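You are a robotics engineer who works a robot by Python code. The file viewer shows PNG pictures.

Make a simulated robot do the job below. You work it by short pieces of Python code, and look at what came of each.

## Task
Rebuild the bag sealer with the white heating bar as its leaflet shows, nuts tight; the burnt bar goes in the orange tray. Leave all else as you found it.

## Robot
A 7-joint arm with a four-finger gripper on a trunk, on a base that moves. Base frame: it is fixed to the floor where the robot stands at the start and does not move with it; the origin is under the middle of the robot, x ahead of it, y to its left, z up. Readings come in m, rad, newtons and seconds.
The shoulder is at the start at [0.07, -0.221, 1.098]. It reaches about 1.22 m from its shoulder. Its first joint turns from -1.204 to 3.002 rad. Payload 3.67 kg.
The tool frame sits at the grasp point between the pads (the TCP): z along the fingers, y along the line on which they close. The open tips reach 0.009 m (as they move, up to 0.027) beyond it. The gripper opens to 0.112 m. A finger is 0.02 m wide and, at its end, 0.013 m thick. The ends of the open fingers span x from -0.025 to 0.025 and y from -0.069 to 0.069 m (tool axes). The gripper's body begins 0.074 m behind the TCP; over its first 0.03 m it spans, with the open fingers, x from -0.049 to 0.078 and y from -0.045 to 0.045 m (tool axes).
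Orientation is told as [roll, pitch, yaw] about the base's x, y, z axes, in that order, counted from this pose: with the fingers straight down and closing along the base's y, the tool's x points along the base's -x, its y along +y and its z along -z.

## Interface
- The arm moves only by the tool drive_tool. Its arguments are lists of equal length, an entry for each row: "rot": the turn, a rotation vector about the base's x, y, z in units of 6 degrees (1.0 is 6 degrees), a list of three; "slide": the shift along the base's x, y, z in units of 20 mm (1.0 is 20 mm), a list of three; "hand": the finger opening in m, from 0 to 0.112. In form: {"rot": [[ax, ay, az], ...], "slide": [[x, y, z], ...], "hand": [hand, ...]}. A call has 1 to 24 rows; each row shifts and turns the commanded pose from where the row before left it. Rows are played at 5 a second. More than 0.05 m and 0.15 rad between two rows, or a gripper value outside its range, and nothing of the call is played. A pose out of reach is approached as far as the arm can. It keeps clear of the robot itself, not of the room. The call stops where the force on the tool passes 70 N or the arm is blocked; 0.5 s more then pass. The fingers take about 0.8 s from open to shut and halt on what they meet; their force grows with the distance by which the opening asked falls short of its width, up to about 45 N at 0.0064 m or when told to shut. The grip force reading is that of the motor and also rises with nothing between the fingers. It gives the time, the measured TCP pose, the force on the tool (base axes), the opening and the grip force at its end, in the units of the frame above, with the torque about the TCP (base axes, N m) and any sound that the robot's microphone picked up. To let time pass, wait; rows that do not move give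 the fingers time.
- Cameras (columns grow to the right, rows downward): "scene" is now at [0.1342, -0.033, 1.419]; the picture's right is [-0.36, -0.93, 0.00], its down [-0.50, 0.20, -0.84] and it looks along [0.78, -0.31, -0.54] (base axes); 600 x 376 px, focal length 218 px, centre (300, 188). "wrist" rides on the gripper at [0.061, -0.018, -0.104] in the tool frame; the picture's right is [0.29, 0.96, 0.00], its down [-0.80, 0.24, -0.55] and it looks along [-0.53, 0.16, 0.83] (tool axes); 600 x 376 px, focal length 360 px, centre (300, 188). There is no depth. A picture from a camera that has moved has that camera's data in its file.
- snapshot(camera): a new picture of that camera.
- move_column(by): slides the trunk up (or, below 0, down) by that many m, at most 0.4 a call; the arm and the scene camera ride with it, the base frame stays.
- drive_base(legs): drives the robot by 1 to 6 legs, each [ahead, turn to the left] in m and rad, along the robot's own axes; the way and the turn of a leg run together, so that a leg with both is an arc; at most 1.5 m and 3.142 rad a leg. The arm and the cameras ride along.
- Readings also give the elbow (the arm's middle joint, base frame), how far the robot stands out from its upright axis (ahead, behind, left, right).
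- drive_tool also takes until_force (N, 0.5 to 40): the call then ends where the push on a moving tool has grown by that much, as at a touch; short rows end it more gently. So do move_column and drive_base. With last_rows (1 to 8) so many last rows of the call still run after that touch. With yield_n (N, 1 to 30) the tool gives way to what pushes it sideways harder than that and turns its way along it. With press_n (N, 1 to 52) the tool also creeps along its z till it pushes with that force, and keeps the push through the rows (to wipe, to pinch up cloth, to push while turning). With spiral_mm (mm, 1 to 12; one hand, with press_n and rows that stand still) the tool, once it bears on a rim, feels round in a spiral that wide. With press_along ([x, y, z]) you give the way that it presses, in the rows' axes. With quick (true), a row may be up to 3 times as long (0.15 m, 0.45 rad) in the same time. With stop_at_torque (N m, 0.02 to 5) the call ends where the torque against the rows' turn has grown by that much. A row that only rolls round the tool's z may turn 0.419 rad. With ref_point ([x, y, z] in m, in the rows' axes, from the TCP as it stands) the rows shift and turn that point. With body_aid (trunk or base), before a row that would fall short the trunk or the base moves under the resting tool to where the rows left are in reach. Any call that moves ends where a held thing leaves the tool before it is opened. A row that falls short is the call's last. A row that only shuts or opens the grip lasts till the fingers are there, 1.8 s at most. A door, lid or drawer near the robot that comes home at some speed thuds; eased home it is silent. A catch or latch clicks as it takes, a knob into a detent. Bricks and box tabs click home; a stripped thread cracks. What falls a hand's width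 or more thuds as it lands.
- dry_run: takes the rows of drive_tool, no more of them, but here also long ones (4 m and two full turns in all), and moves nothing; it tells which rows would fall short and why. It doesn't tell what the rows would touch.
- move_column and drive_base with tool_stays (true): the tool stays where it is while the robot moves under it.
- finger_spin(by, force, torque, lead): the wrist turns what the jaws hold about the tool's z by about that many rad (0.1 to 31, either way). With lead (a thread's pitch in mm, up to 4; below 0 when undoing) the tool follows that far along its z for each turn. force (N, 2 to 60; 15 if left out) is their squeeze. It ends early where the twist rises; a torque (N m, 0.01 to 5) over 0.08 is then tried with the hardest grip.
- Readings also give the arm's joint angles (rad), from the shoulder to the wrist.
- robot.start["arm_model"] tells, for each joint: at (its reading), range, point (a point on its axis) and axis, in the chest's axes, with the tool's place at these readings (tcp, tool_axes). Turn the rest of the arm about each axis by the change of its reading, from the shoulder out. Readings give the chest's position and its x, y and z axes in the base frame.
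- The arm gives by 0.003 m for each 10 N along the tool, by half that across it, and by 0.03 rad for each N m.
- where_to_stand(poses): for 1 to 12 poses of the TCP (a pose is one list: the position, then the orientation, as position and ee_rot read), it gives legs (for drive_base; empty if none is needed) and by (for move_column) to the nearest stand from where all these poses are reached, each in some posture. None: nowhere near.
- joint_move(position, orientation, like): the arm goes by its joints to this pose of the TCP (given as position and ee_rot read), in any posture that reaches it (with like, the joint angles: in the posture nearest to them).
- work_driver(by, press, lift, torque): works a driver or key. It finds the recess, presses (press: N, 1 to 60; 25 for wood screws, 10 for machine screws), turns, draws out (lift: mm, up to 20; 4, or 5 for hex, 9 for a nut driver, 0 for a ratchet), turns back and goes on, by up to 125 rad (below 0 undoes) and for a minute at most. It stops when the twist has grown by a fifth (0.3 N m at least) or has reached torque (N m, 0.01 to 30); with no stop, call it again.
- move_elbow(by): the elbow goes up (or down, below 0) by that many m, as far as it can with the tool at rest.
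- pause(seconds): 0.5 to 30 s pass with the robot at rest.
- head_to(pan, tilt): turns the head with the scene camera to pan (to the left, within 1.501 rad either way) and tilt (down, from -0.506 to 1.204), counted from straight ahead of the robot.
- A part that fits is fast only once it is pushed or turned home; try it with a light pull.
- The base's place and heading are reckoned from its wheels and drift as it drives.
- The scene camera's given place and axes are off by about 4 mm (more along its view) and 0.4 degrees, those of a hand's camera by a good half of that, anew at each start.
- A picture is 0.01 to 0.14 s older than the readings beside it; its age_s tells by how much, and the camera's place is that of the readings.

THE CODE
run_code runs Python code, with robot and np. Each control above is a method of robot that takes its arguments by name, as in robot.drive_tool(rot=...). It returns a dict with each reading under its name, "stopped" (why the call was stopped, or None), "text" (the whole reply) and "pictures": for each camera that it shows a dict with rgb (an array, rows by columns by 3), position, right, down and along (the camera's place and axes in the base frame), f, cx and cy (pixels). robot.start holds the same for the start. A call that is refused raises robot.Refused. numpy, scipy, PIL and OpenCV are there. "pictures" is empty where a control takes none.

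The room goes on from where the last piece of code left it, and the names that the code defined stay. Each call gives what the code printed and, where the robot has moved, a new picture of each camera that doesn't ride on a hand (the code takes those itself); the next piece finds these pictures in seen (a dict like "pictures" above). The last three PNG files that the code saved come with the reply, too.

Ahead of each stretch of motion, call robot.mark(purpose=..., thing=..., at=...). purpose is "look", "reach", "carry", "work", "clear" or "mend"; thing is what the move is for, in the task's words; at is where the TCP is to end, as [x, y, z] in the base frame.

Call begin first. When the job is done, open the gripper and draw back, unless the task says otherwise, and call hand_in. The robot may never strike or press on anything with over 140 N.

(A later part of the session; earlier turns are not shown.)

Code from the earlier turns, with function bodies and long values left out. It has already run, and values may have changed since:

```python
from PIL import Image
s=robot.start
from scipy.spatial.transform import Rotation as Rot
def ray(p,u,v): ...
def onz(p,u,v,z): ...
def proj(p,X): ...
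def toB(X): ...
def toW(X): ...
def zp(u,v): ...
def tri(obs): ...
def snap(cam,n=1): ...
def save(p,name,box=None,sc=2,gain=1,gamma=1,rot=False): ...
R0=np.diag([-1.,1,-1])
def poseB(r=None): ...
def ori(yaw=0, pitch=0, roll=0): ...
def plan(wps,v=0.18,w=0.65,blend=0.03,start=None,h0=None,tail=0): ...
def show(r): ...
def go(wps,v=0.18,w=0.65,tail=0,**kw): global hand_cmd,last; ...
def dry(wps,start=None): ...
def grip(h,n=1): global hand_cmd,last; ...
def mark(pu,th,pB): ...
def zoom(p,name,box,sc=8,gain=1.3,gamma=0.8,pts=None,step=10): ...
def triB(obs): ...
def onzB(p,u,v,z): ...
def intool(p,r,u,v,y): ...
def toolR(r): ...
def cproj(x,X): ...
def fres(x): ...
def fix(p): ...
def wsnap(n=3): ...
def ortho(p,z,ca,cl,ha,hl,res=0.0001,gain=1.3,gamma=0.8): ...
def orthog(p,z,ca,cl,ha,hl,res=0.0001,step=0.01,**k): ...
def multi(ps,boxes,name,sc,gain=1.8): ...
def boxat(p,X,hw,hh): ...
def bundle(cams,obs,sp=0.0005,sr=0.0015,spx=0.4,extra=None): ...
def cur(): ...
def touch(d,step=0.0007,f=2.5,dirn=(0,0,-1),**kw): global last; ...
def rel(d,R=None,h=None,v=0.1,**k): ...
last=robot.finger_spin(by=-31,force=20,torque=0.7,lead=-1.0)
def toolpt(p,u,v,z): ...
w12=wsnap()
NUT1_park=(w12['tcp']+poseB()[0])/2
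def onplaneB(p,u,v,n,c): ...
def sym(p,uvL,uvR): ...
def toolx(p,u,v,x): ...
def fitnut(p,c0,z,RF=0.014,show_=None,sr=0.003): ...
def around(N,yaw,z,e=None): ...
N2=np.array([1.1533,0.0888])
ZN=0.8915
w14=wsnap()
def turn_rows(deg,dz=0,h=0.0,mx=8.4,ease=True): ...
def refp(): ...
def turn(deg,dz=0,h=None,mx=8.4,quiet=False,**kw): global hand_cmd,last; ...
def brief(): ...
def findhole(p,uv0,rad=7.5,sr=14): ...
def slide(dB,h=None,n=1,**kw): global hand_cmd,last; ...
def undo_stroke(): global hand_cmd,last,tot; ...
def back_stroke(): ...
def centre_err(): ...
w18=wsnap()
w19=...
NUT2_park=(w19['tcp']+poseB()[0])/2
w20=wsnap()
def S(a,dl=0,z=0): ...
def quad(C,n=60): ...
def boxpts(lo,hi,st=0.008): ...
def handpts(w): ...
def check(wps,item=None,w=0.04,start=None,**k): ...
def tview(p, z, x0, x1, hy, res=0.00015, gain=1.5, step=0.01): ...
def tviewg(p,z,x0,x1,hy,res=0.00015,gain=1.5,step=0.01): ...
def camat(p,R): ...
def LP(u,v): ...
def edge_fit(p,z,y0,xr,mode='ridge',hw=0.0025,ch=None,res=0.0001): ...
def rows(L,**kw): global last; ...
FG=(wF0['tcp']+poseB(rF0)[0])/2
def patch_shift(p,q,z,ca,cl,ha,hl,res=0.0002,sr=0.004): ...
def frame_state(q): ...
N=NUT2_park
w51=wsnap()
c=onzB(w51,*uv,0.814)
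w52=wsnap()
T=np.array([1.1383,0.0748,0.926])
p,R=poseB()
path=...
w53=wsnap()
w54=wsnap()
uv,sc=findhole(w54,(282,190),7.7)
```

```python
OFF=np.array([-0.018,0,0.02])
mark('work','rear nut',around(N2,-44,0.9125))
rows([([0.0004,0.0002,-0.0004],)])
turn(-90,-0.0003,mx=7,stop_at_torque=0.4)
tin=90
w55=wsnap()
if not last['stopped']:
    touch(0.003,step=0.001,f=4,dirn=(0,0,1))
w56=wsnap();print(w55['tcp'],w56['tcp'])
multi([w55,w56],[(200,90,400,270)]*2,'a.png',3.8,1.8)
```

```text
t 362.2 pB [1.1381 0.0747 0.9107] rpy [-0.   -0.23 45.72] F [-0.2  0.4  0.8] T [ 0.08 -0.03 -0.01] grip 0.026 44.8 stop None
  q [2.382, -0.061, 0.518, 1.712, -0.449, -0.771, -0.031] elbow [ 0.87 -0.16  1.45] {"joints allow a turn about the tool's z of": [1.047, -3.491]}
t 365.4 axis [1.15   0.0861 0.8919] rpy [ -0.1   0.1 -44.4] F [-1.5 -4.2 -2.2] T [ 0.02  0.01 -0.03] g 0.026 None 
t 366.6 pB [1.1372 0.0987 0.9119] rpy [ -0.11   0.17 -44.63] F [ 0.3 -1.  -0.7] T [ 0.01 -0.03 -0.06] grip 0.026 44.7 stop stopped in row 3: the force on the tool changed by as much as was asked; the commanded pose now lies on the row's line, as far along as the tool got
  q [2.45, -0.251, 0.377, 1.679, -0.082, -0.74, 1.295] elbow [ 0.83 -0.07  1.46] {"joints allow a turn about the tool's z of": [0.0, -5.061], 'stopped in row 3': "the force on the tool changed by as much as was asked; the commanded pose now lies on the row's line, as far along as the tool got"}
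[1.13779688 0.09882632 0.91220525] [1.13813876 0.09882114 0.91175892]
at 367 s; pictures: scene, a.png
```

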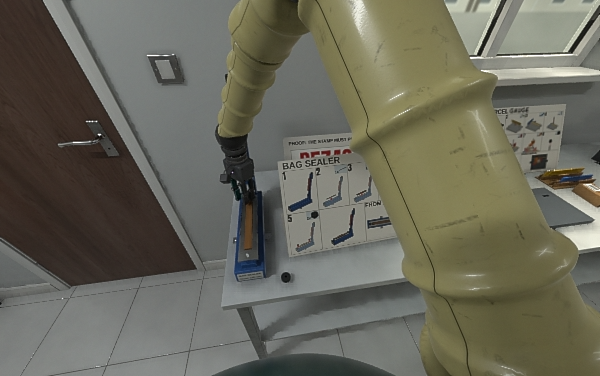

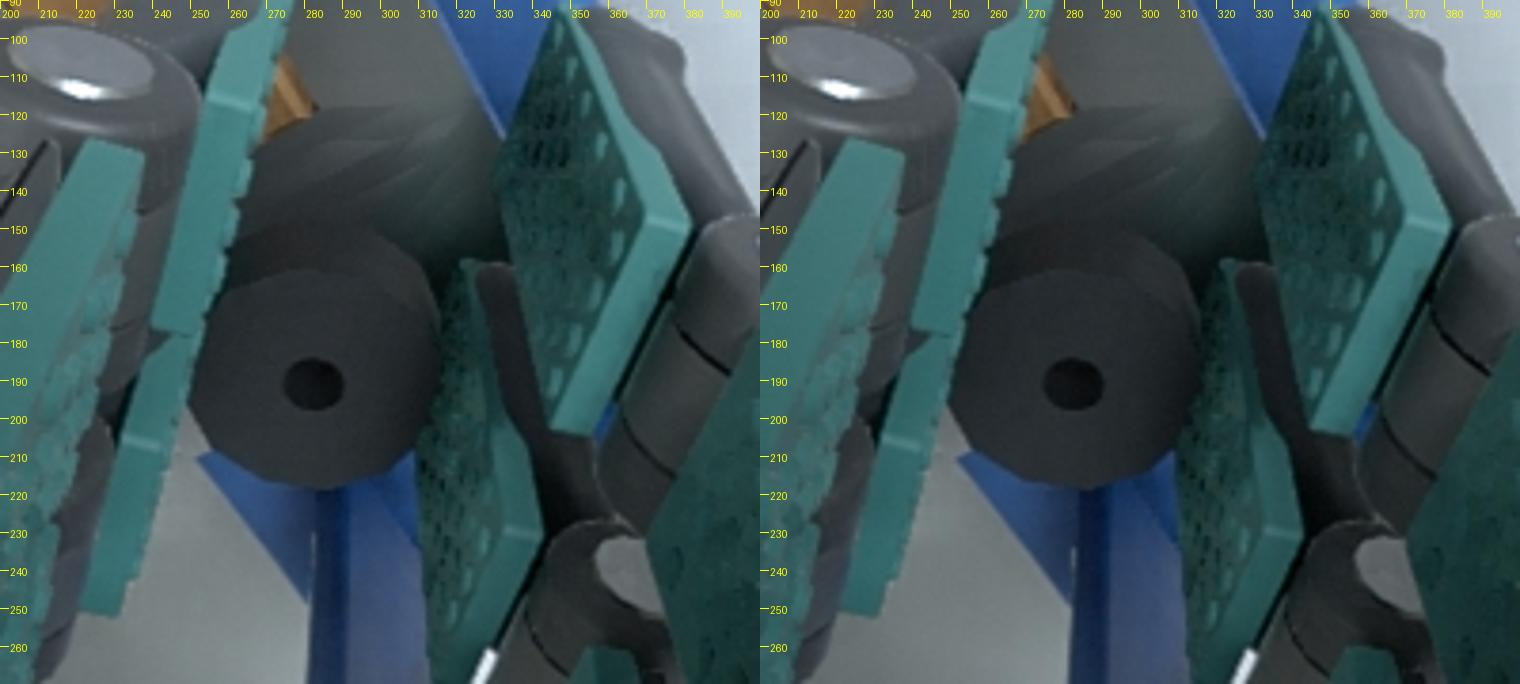

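```python
TGT=np.array([-0.0192,0.0003,0.02]);OFF=np.array([-0.0177,0,0.02])
def centre_err():
    p=wsnap(1);uv,sc=findhole(p,(282,188),7.7);z=(p['tcp'][2]+poseB()[0][2])/2
    zt=0.9122-(0.8955-0.001*tin/360);e=toolpt(p,*uv,zt)-TGT;e[2]=0;print('   hole',np.round(uv,1),sc,'err',(e*1000).round(1),'z',round(z,4));return p['R']@e*[1,1,0]
def yawB(): return Rot.from_matrix(poseB()[1]).as_euler('xyz',degrees=True)[2]
def back_up():
    slide([0,0,0],0.0345)
    z=cur()[2];dz=0.7*(0.9124-z) if abs(0.9124-z)>0.0007 else 0
    turn(46-yawB(),dz)
    if last['stopped']: raise Exception('stop')
def do_stroke(mx=8.4,tq=0.25):
    global tin
    e=centre_err()
    if np.linalg.norm(e)>0.004: raise Exception('off')
    if np.linalg.norm(e)>0.0013: slide(e*0.7)
    slide([0,0,0],0.0);y0=yawB()
    turn(-90,-0.00025,mx=mx,stop_at_torque=tq)
    tin+=y0-yawB()
    return last['stopped']
for i in range(11):
    back_up()
    if do_stroke(): break
print(tin)
w57=wsnap()
multi([w56,w57],[(200,90,400,270)]*2,'a.png',3.8,1.8)
```

```text
t 369.9 axis [1.1515 0.0879 0.8911] rpy [-0.2 -0.  46.1] F [ 0.3 -0.5  0.1] T [0.02 0.02 0.  ] g 0.035 None 
   hole [283.8 189.2] 0.95 err [1.  0.2 0. ] z 0.9115
t 373.2 axis [1.151  0.0854 0.8916] rpy [  0.   -0.2 -44.2] F [ 0.2 -6.   0.6] T [-0.08  0.03 -0.03] g 0.026 None 
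t 376.9 axis [1.151  0.0868 0.892 ] rpy [ 0.1 -0.1 46.7] F [0.8 0.4 0.1] T [ 0.01  0.   -0.02] g 0.0347 None 
   hole [282.5 190.2] 0.89 err [ 0.2 -0.1  0. ] z 0.9125
t 380.4 axis [1.1502 0.0868 0.8919] rpy [ -0.2   0.1 -44. ] F [-1.3 -2.8  0.2] T [ 0.01  0.03 -0.08] g 0.0257 None 
t 383.9 axis [1.1496 0.0881 0.8939] rpy [-0.2 -0.1 45.4] F [0.9 0.5 0.8] T [ 0.01 -0.02 -0.04] g 0.0339 None 
   hole [280.5 187. ] 0.94 err [ 1.3 -1.3  0. ] z 0.9138
t 387.8 axis [1.1514 0.0877 0.8932] rpy [ -0.    0.4 -44.2] F [-0.4  4.2  0.2] T [-0.1   0.33  0.06] g 0.0259 None 
t 391.9 axis [1.1489 0.0869 0.8921] rpy [ 0.1  0.  46.1] F [0.6 0.4 0.3] T [-0.01 -0.   -0.02] g 0.0341 None 
   hole [282.2 190. ] 0.89 err [-0.  -0.2  0. ] z 0.9121
t 395.3 axis [1.1498 0.0872 0.8929] rpy [ -0.1   0.5 -44.1] F [-3.8 -1.2  0.2] T [ 0.04  0.08 -0.06] g 0.0262 None 
t 399.1 axis [1.1514 0.0868 0.8916] rpy [ 0.   0.2 46.4] F [-0.1  0.  -0.3] T [ 0.02  0.01 -0.02] g 0.0343 None 
   hole [282.5 189.2] 0.88 err [ 0.2 -0.1  0. ] z 0.9123
t 402.9 axis [1.1501 0.0862 0.8916] rpy [ -0.3   0.3 -43.8] F [ 2.  -0.7 -3.4] T [ 0.06  0.01 -0.01] g 0.0261 None 
t 407.2 axis [1.149  0.0876 0.8918] rpy [ 0.  -0.1 46.2] F [ 0.2 -0.  -0.5] T [-0.    0.05 -0.03] g 0.0339 None 
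   hole [281.8 189.2] 0.83 err [-0.1 -0.4  0. ] z 0.9126
t 410.4 axis [1.1505 0.0875 0.8913] rpy [  0.1   0.3 -44.3] F [-4.  -0.5 -0.3] T [-0.07 -0.07 -0.02] g 0.0262 None 
t 414.0 axis [1.1493 0.0858 0.8928] rpy [-0.1  0.  46.5] F [ 0.8 -0.5  0.1] T [-0.02 -0.03 -0.01] g 0.034 None 
   hole [283.2 189. ] 0.8 err [0.1 0.2 0. ] z 0.9127
t 417.2 axis [1.1505 0.0879 0.8918] rpy [ -0.2   0.2 -43.7] F [-4.1 -2.2  0.4] T [ 0.04  0.03 -0.06] g 0.0261 None 
t 420.9 axis [1.1505 0.0876 0.8923] rpy [ 0.  -0.1 46. ] F [ 1.   0.2 -0.5] T [0.01 0.   0.01] g 0.034 None 
   hole [284.2 189.2] 0.72 err [-0.1  0.7  0. ] z 0.9127
t 424.1 axis [1.1501 0.0862 0.8912] rpy [ -0.1   0.3 -44.1] F [-2.2 -2.6 -0.2] T [-0.04  0.01 -0.01] g 0.0261 None 
t 427.8 axis [1.1504 0.0877 0.8926] rpy [-0.1 -0.1 46.1] F [0.4 0.5 0.2] T [0.01 0.   0.  ] g 0.0339 None 
   hole [281.8 187. ] 0.74 err [ 0.5 -0.6  0. ] z 0.9127
t 431.2 axis [1.1499 0.0865 0.8923] rpy [ -0.1  -0.1 -44.2] F [ 1.1 -0.4  1.2] T [-0.01  0.03  0.01] g 0.0258 None 
t 434.5 axis [1.1496 0.0867 0.8923] rpy [-0.2  0.2 46.3] F [ 0.1 -0.9  0.5] T [0.   0.02 0.04] g 0.0342 None 
   hole [281.5 187.5] 0.71 err [ 0.1 -0.6  0. ] z 0.9132
t 438.2 axis [1.1516 0.086  0.8927] rpy [ -0.2   0.1 -44. ] F [-0.4  1.6  0. ] T [ 0.06  0.01 -0.06] g 0.026 None 
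t 441.6 axis [1.1496 0.0889 0.8925] rpy [-0.1  0.  46.2] F [0.1 0.  0.1] T [-0.    0.01 -0.02] g 0.0341 None 
   hole [283.2 186.2] 0.67 err [ 0.7 -0.   0. ] z 0.9128
t 444.9 axis [1.152  0.0867 0.8919] rpy [  0.   -0.1 -43.9] F [ 0.6 -0.5  0.7] T [ 0.01  0.03 -0.03] g 0.0262 None 
1082.5920842846383
at 445 s; pictures: scene, a.png
```

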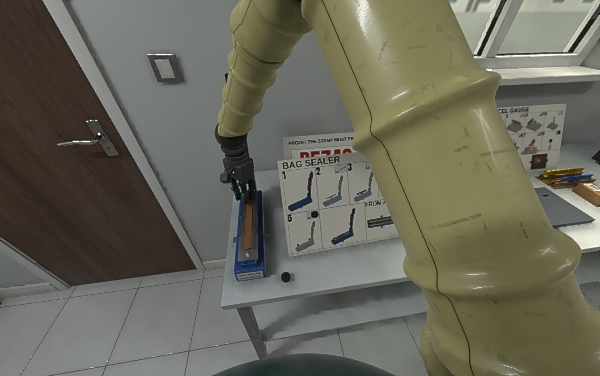

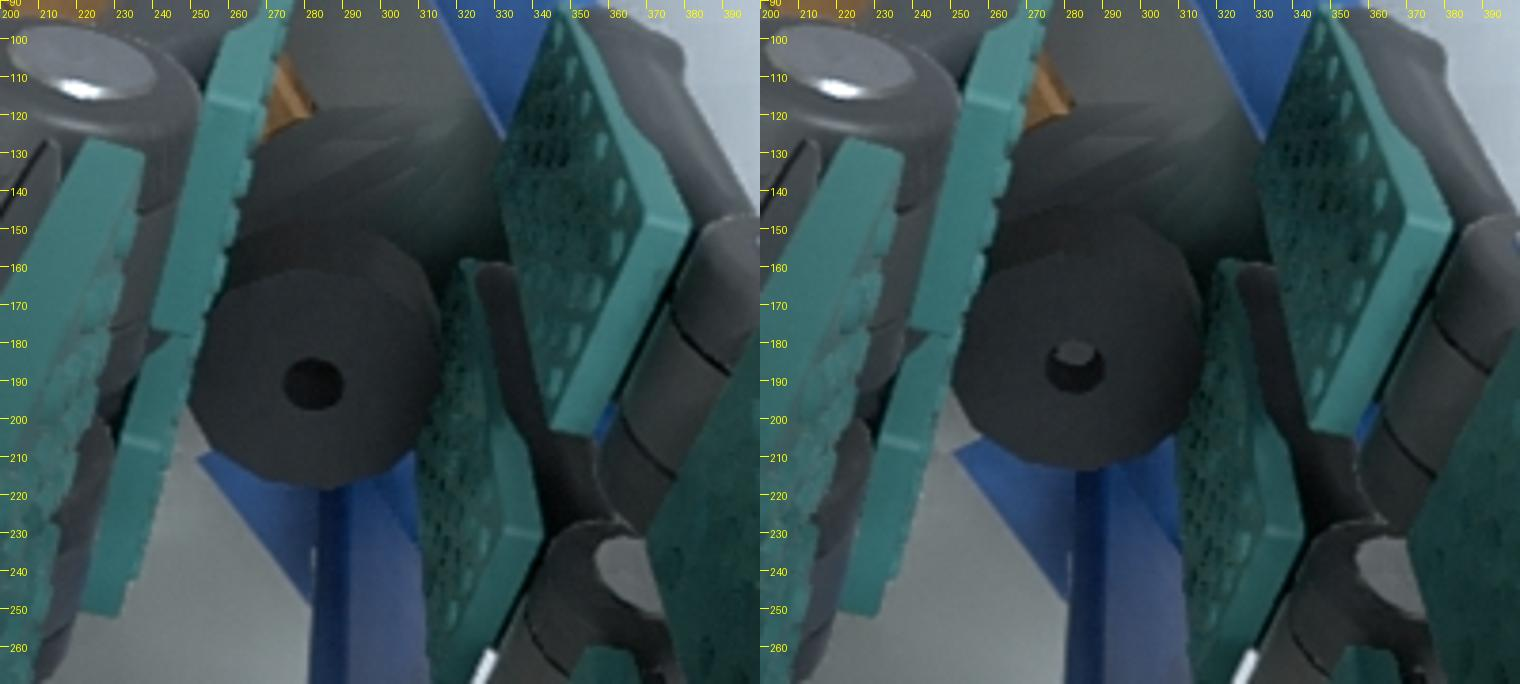

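```python
def twist(r=None):
    r=r or last;F=toB(r.get('mean force',r['force']));T=toB(r['ft_torque']);d=poseB(r)[1]@R0@OFF
    return round(float(T[2]-np.cross(d,F)[2]),3)
for i in range(6):
    back_up()
    st=do_stroke(mx=8.4 if tin<1200 else 4.5,tq=0.25);print('tin',round(tin),'twist',twist())
    if st or twist()>0.2: break
w58=wsnap();print(fitnut(w58,[1.1525,0.087],ZN,RF=0.01352))
multi([w14,w58],[(230,125,340,230)]*2,'a.png',7,2)
```

```text
t 448.7 axis [1.1489 0.0874 0.8933] rpy [-0.2 -0.2 45.9] F [-0.1 -0.4  0.2] T [ 0.02 -0.04 -0.01] g 0.0339 None 
   hole [283.8 186.5] 0.73 err [0.5 0.2 0. ] z 0.913
t 452.0 axis [1.1497 0.0876 0.893 ] rpy [ -0.2   0.3 -43.9] F [-0.2  2.  -0.4] T [-0.01 -0.03  0.  ] g 0.026 None 
tin 1173 twist -0.024
t 455.4 axis [1.1507 0.0874 0.8931] rpy [-0.2  0.1 46.1] F [-0.4 -0.2 -0.6] T [0.05 0.03 0.03] g 0.0342 None 
   hole [282.5 185.5] 0.69 err [ 0.7 -0.3  0. ] z 0.913
t 458.8 axis [1.1507 0.0871 0.8922] rpy [ -0.1   0.1 -44.3] F [ 1.8 -2.8  0.7] T [ 0.01 -0.    0.01] g 0.0261 None 
tin 1263 twist 0.023
t 462.7 axis [1.1492 0.0869 0.8918] rpy [-0.1  0.1 46.6] F [ 0.1 -1.2 -0.1] T [-0.    0.03  0.01] g 0.0341 None 
   hole [282.  186.8] 0.66 err [-0.1 -0.4  0. ] z 0.9126
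t 467.8 axis [1.1507 0.0863 0.8907] rpy [ -0.3   0.1 -43.5] F [ 3.7 -5.   0.2] T [-0.03 -0.08  0.04] g 0.0259 None 
tin 1353 twist 0.058
t 471.7 axis [1.1508 0.0866 0.8922] rpy [-0.3  0.  46. ] F [-0.1 -0.3  0.1] T [-0.01  0.04  0.03] g 0.0339 None 
   hole [282.  186.2] 0.64 err [-0.1 -0.4  0. ] z 0.9126
t 476.8 axis [1.1488 0.0882 0.8925] rpy [ -0.4   0.2 -44.1] F [-0.5  1.4 -0.2] T [-0.03  0.04 -0.01] g 0.0261 None 
tin 1443 twist -0.021
t 480.5 axis [1.1484 0.0865 0.8913] rpy [-0.1  0.1 46.4] F [-0.3  0.3  1.2] T [0.   0.   0.01] g 0.0341 None 
   hole [280.2 188.5] 0.65 err [-1.5 -0.7  0. ] z 0.911
t 486.0 axis [1.1505 0.0867 0.8904] rpy [  0.   -0.1 -43.9] F [ 0.4 -3.5 -0.5] T [ 0.02 -0.07  0.02] g 0.0258 None 
tin 1533 twist 0.059
t 489.6 axis [1.1511 0.0881 0.8924] rpy [ 0.   0.  46.2] F [ 0.4 -2.  -0.3] T [-0.01 -0.    0.03] g 0.034 None 
   hole [283.8 185.2] 0.58 err [0.3 0.3 0. ] z 0.9119
t 494.8 axis [1.152  0.0872 0.8927] rpy [ -0.2   0.  -43.8] F [-0.5 -3.   0.3] T [ 0.01 -0.04  0.09] g 0.0263 None 
tin 1623 twist 0.134
(array([1.1531, 0.0852]), np.float64(25.5), np.float64(1.45))
at 495 s; pictures: scene, a.png
```

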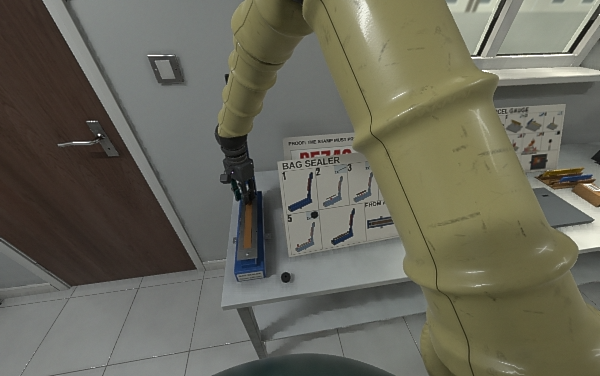

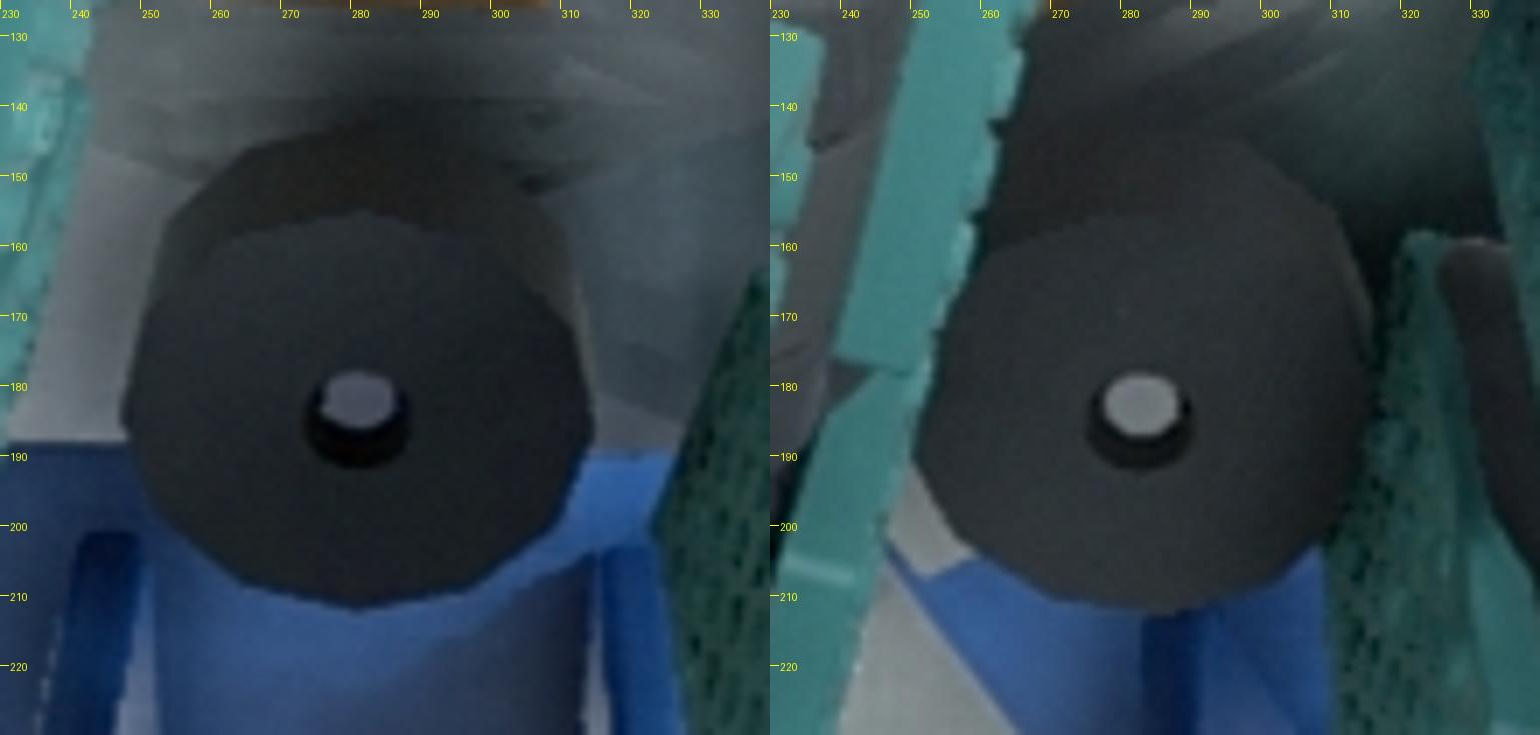

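```python
back_up()
st=do_stroke(mx=3.9+0.1,tq=0.35);print('tin',round(tin),'twist',twist());print(last['text'])
w59=wsnap();print(fitnut(w59,[1.1525,0.087],ZN,RF=0.01352))
multi([w58,w59],[(230,125,340,230)]*2,'a.png',7,2)
```

```text
t 498.3 axis [1.1505 0.088  0.892 ] rpy [-0.2  0.1 45.8] F [0.4 0.1 0.3] T [ 0.04 -0.    0.02] g 0.0343 None 
   hole [282.2 184.8] 0.59 err [ 0.2 -0.4  0. ] z 0.9118
t 504.0 axis [1.1492 0.0869 0.892 ] rpy [ -0.3   0.  -44.5] F [-1.4 -5.7  1.9] T [-0.08  0.02  0.01] g 0.0262 None 
tin 1714 twist 0.1
time: 504.0
position: [1.0746, -0.3835, 0.912]
ee_rot: [-0.005, 0.0, -1.206]
force: [-3.7, -4.6, 1.9]
ft_torque: [-0.06, 0.05, 0.01]
grip_width: 0.0262
gripper_force: 44.4
joint angles: [2.447, -0.243, 0.389, 1.676, -0.11, -0.745, 1.316]
elbow: [0.7277, -0.4155, 1.461]
joints allow a turn about the tool's z of: [0.0, -5.061]
trunk travel left (down, up): [-0.548, 0.292]
robot x, y, heading: [0.3772, -0.1711, -0.418]
stands out: [0.792, 0.28, 0.3, 0.303]
chest position: [0.3802, -0.1709, 1.0995]
chest axes: [[0.9127, -0.4086, 0.0001], [0.4086, 0.9127, 0.0005], [-0.0003, -0.0005, 1.0]]
head pan, tilt: [-0.15, 0.7]
(array([1.1523, 0.086 ]), np.float64(24.0), np.float64(1.45))
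at 504 s; pictures: scene, a.png
```

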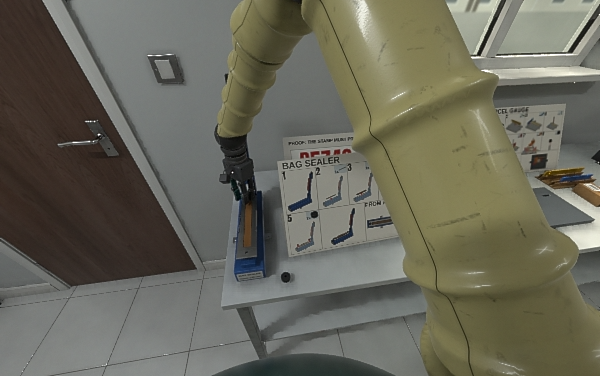

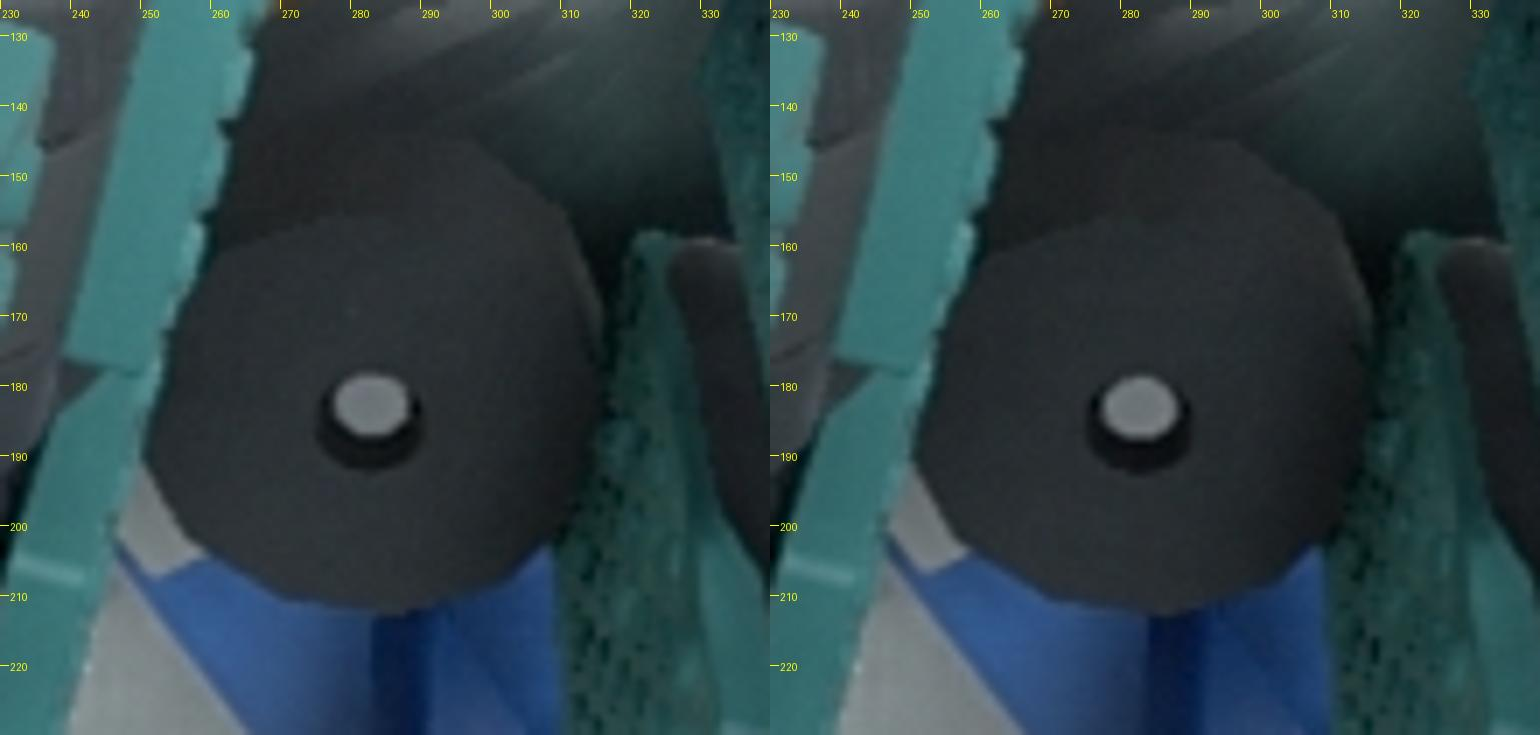

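```python
def extra(r=None):
    r=r or last;return {k:v for k,v in r.items() if k not in s and k not in('pictures',"joints allow a turn about the tool's z of",'mean force')}
for i in range(2):
    back_up()
    st=do_stroke(mx=4.0,tq=0.3);print('tin',round(tin),'twist',twist(),extra())
    if st or twist()>0.2: break
w60=wsnap();print(fitnut(w60,[1.1525,0.087],ZN,RF=0.01352))
multi([w59,w60],[(230,125,340,230)]*2,'a.png',7,2)
```

```text
t 507.8 axis [1.1488 0.0865 0.8919] rpy [-0.2  0.2 46.5] F [ 0.3  0.8 -0.3] T [-0.02 -0.02 -0.02] g 0.0344 None 
   hole [279.2 184.5] 0.54 err [-0.2 -1.6  0. ] z 0.9126
t 514.6 axis [1.1502 0.0864 0.8913] rpy [ -0.4   0.3 -44. ] F [-5.  -2.  -1.4] T [-0.01  0.04 -0.02] g 0.0259 None 
tin 1804 twist 0.067 {}
t 519.2 axis [1.1497 0.0863 0.8944] rpy [-0.3 -0.1 45.7] F [-0.3 -0.6 -0.1] T [-0.01 -0.04  0.  ] g 0.0338 None 
   hole [282.2 183.8] 0.6 err [ 0.4 -0.4  0. ] z 0.9143
t 521.5 axis [1.1502 0.0865 0.8936] rpy [ 0.1  0.2 27.3] F [ 0.3 -0.6  0.6] T [ 0.02  0.02 -0.08] g 0.0263 stopped in row 7: the torque grew by the amount asked; the commanded pose is now the measured one 
tin 1823 twist -0.068 {'stopped in row 7': 'the torque grew by the amount asked; the commanded pose is now the measured one'}
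(array([1.1515, 0.0864]), np.float64(6.0), np.float64(1.92))
at 522 s; pictures: scene, a.png
```

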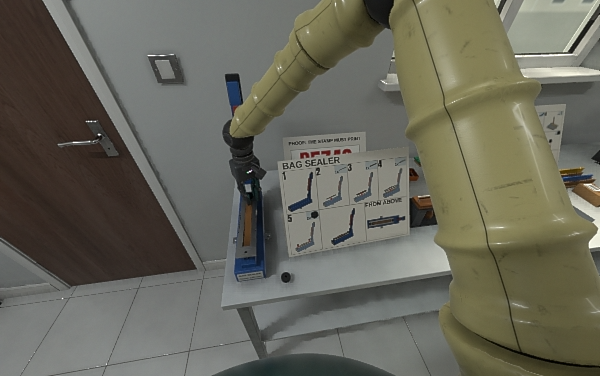

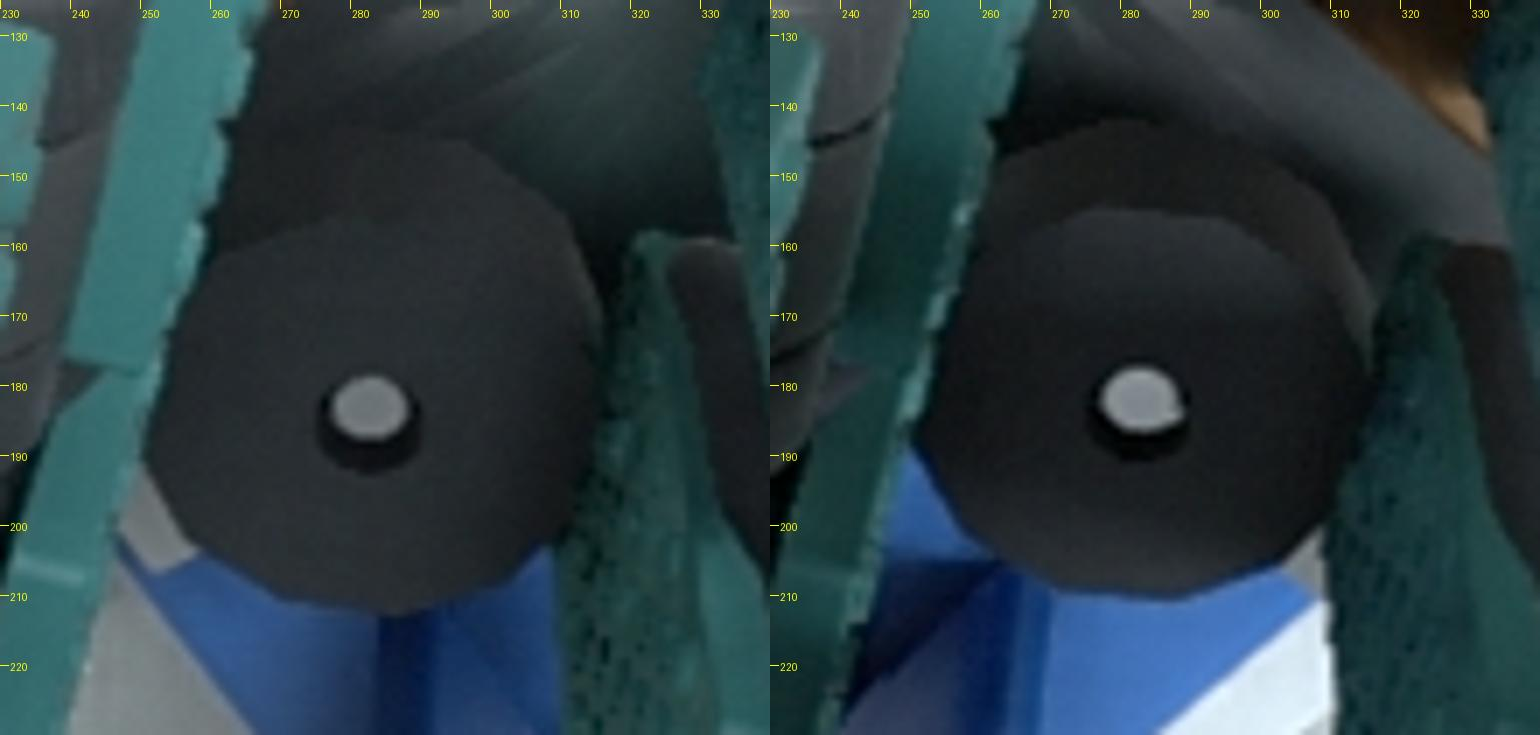

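```python
y0=yawB()
turn(30,0,mx=1.5,stop_at_torque=0.6);print('turned',y0-yawB(),'twist',twist(),extra())
w61=wsnap();print(fitnut(w61,[1.1525,0.087],ZN,RF=0.01352))
multi([w60,w61],[(230,125,340,230)]*2,'a.png',7,2)
```

```text
t 528.8 axis [1.1489 0.0873 0.8924] rpy [-0.2  0.1 56.9] F [ 0.3 -1.2  1.1] T [ 0.01 -0.   -0.03] g 0.0259 None 
turned -29.621918008263552 twist -0.014 {}
(array([1.1511, 0.0894]), np.float64(3.0), np.float64(1.58))
at 529 s; pictures: scene, a.png
```

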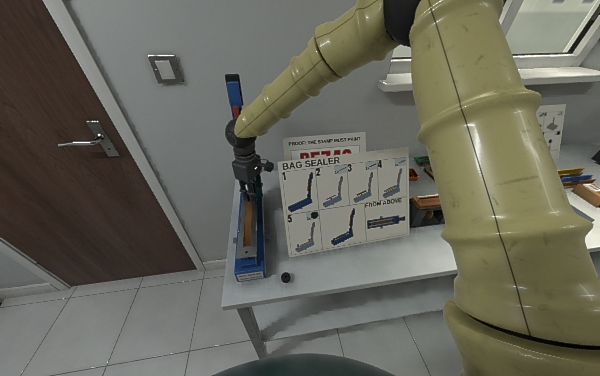

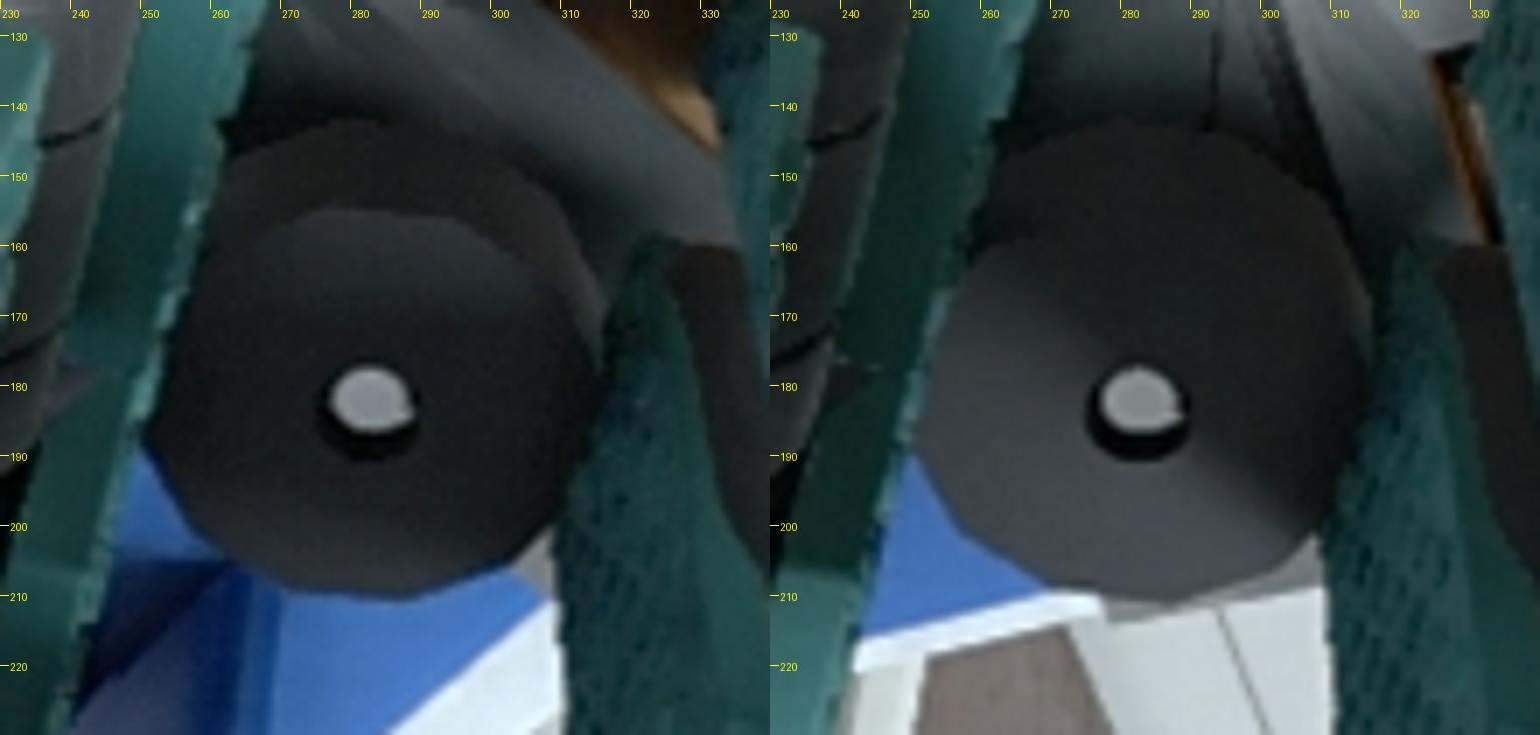

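```python
mark('mend','rear nut',around(N2,30,0.9125))
turn(-25,0,mx=6,stop_at_torque=0.4)
mark('work','rear nut',around(N2,15,0.9125))
turn(-30,0,mx=1.5,stop_at_torque=0.6);print('yaw',yawB(),'twist',twist(),extra())
w62=wsnap();print(fitnut(w62,[1.1525,0.087],ZN,RF=0.01352))
multi([w60,w62],[(230,125,340,230)]*2,'a.png',7,2)
```

```text
t 530.3 axis [1.1497 0.087  0.8932] rpy [-0.3  0.2 32.3] F [-0.8  0.7  1.8] T [ 0.   -0.03  0.02] g 0.0259 None 
t 532.1 axis [1.1499 0.0875 0.8934] rpy [-0.1  0.3 26.6] F [ 0.  -0.3  0.9] T [0.05 0.03 0.05] g 0.0265 stopped in row 6: the torque grew by the amount asked; the commanded pose is now the measured one 
yaw 26.585241694070202 twist 0.055 {'stopped in row 6': 'the torque grew by the amount asked; the commanded pose is now the measured one'}
(array([1.1519, 0.0886]), np.float64(6.0), np.float64(1.97))
at 532 s; pictures: scene, a.png
```

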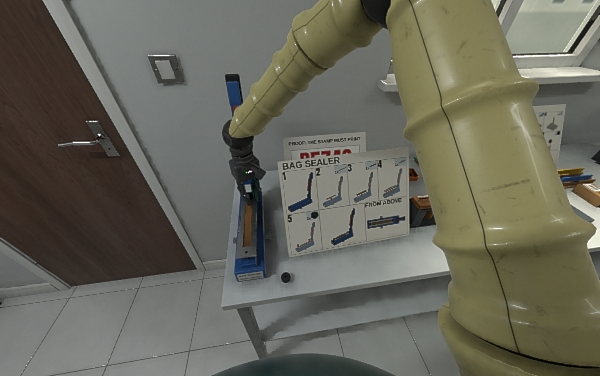

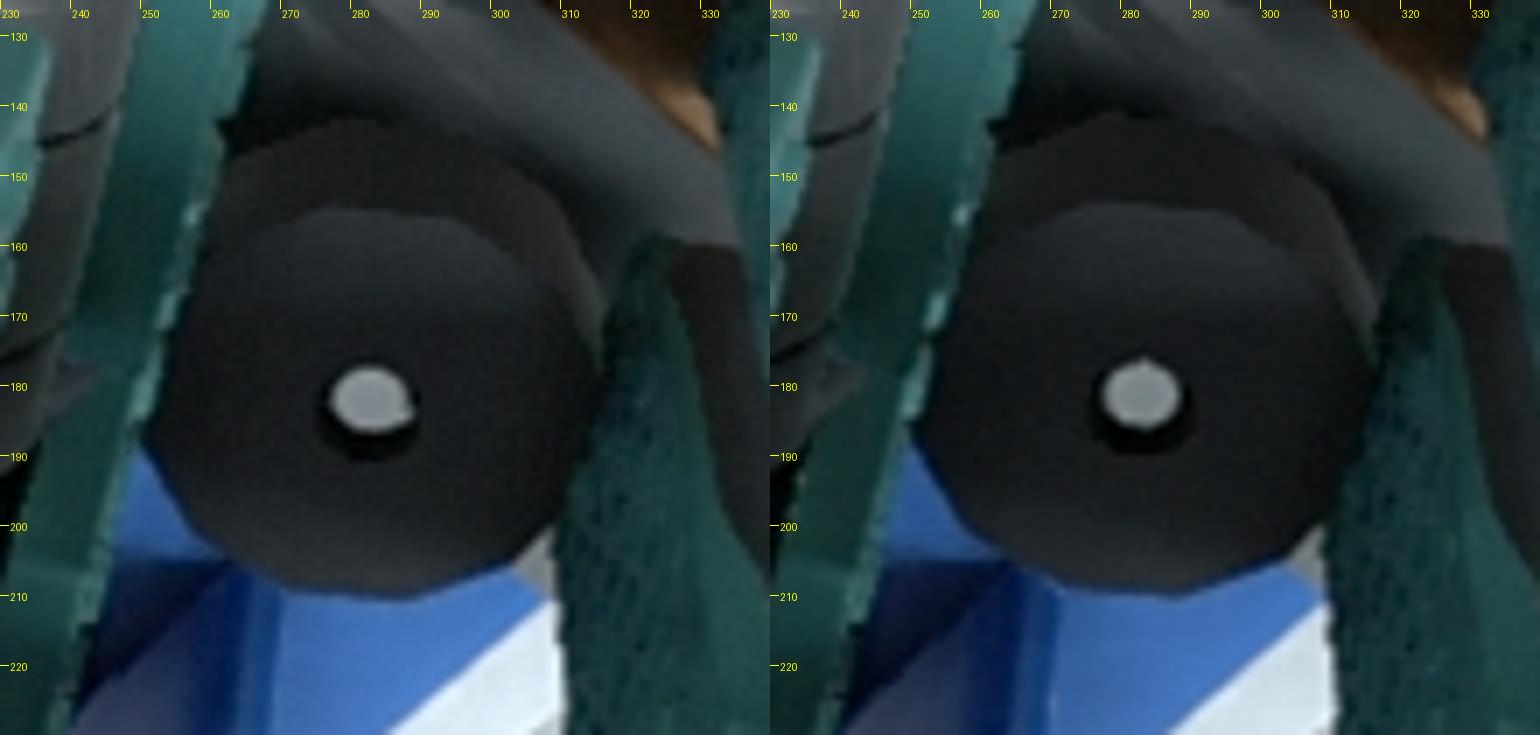

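```python
mark('clear','rear nut',[1.12,0.08,0.945])
grip(0.037)
w63=wsnap();print(fitnut(w63,[1.1525,0.087],ZN,RF=0.01352))
N=NUT1_park+[0,0,0.0006];p,R=poseB();print(N)
mark('reach','front nut',N)
path=[([p[0]-0.002,p[1],0.93],None,None,0.08),([1.10,0.08,0.95],27),([0.93,0.07,0.95],45),([0.875,-0.005,0.925],75,0.04),([N[0],N[1],0.87],90),(N,90,None,0.06)]
check(path,None,0.04)
go(path)
w64=wsnap();print(w64['tcp'])
uv,sc=findhole(w64,(295,149),8.3);print(uv,sc,toolpt(w64,*uv,0.021));print(findhole(w12,(295,149),8.3))
c=onzB(w64,*uv,0.814);print(fitnut(w64,c[:2],0.814,RF=0.01352))
multi([w12,w64],[(200,50,400,230)]*2,'a.png',3.8,1.5)
```

```text
t 532.9 pB [1.1344 0.0794 0.9132] rpy [-0.17  0.4  26.76] F [-0.7 -0.2  0. ] T [-0.02 -0.01 -0.02] grip 0.037 0.0 stop None
  q [2.353, -0.021, 0.576, 1.709, -0.545, -0.812, 0.382] elbow [ 0.88 -0.18  1.44] {'mean force': [0.28, -0.09, 0.2], "joints allow a turn about the tool's z of": [1.396, -3.84]}
(array([1.1519, 0.0886]), np.float64(7.5), np.float64(2.77))
[ 0.87033255 -0.01521383  0.83508275]
18 rows {('hand', 'leaf'): (0.02, 0), ('hand', 'lever'): (0.01, 0), ('hand', 'sealer'): (0.033, 13), ('hand', 'rail'): (0.003, 0), ('hand', 'nuts'): (0.003, 17)}
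t 537.3 pB [ 0.8703 -0.0153  0.8348] rpy [-0.06 -0.06 89.78] F [-0.3  0.1 -0.9] T [-0.04  0.01  0.02] grip 0.0401 0.1 stop None
  q [2.477, 0.047, 0.564, 2.396, -1.147, -0.408, -0.005] elbow [ 0.83 -0.22  1.49] {"joints allow a turn about the tool's z of": [2.443, -3.142]}
[ 0.8717565  -0.01519967  0.83521881]
(np.float64(297.5), np.float64(149.25)) 1.44 [-0.00114526  0.00123884  0.021     ]
((np.float64(295.25), np.float64(149.0)), np.float64(1.39))
(array([ 0.87052054, -0.01392191]), np.float64(15.0), np.float64(2.54))
at 537 s; pictures: scene, a.png
```

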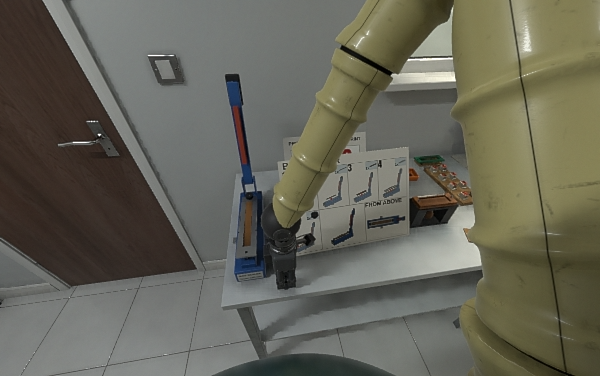

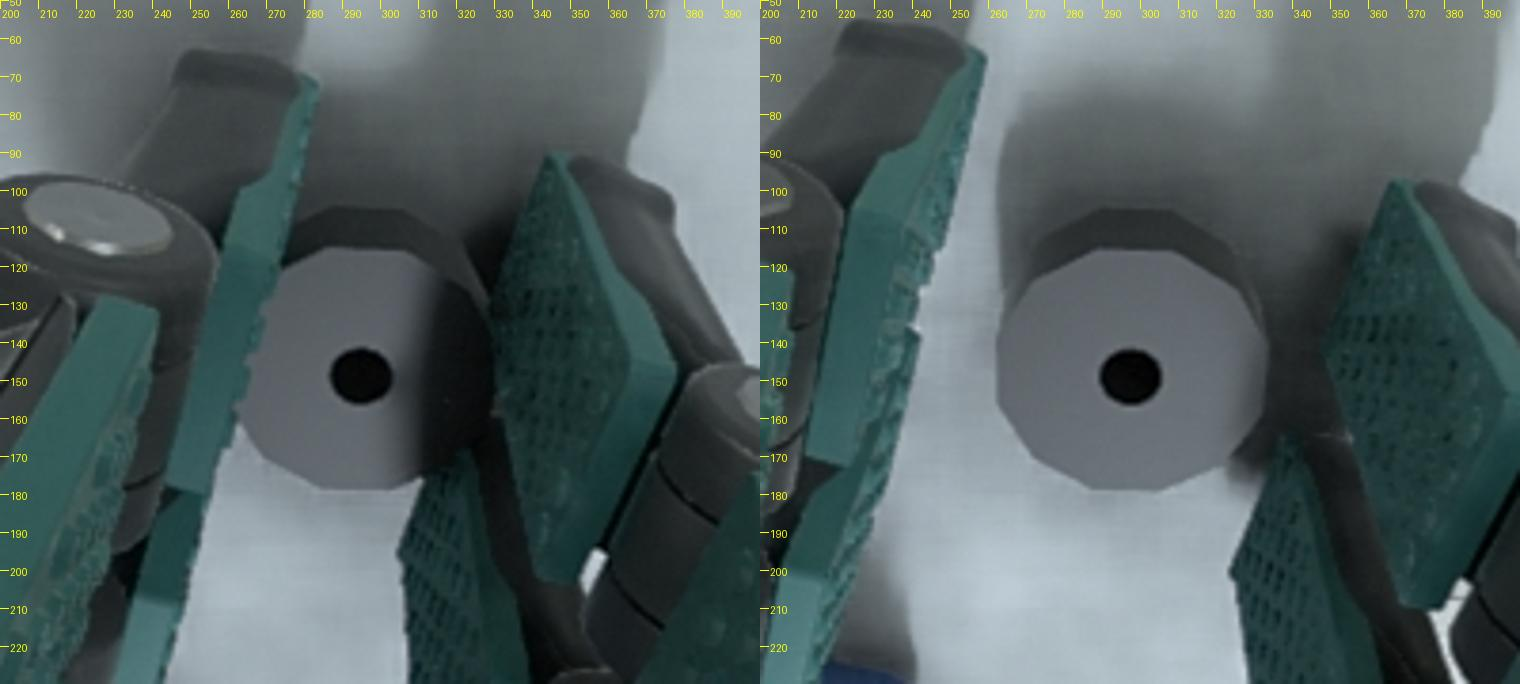

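```python
grip(0.0,2)
N1=np.array([0.9112,0.0838])
mark('carry','front nut',[*N1,0.917])
p,R=poseB()
path=[([p[0],p[1],0.86],None,None,0.09),([0.875,-0.005,0.935],105),([0.905,0.07,0.952],132),([*N1,0.943],135,None,0.06)]
check(path,None,0.027)
go(path)
w65=wsnap();print(w65['tcp']);uv,sc=findhole(w65,(295,149),8.3);print(uv,sc,toolpt(w65,*uv,0.021),onzB(w65,*uv,w65['tcp'][2]-0.021))
zoom(w65,'a.png',(150,0,450,260),4,1.6,step=20)
Image.fromarray(np.hstack([orthog(p,0.8774,0.915,0.08,0.035,0.035,0.0001,gain=1.8) for p in (w20,w65)])).save('b.png')
```

```text
t 538.0 pB [ 0.8705 -0.0154  0.8346] rpy [-0.06 -0.11 89.78] F [-0.9  0.1  0.8] T [ 0.01  0.03 -0.02] grip 0.0236 45.2 stop None
  q [2.477, 0.047, 0.564, 2.396, -1.147, -0.407, -0.005] elbow [ 0.83 -0.22  1.49] {'mean force': [0.09, 0.23, 0.3], "joints allow a turn about the tool's z of": [2.443, -3.142]}
11 rows {('hand', 'leaf'): (0.04, 0), ('hand', 'sealer'): (0.03, 2), ('hand', 'rail'): (0.026, 5), ('hand', 'nuts'): (0.003, 0)}
t 540.7 pB [0.9114 0.0836 0.9424] rpy [  0.11   0.06 135.05] F [ 0.3 -0.5  0.2] T [ 0.04  0.01 -0.04] grip 0.0236 44.4 stop None
  q [2.381, 0.211, 0.942, 2.192, -1.004, -0.874, -0.841] elbow [ 0.86 -0.29  1.46] {"joints allow a turn about the tool's z of": [2.967, -2.269]}
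[0.91093736 0.08372512 0.94435708]
(np.float64(295.0), np.float64(149.5)) 1.48 [-0.00153444  0.0003365   0.021     ] [0.90954445 0.08455425 0.92335708]
at 541 s; pictures: scene, a.png, b.png
```

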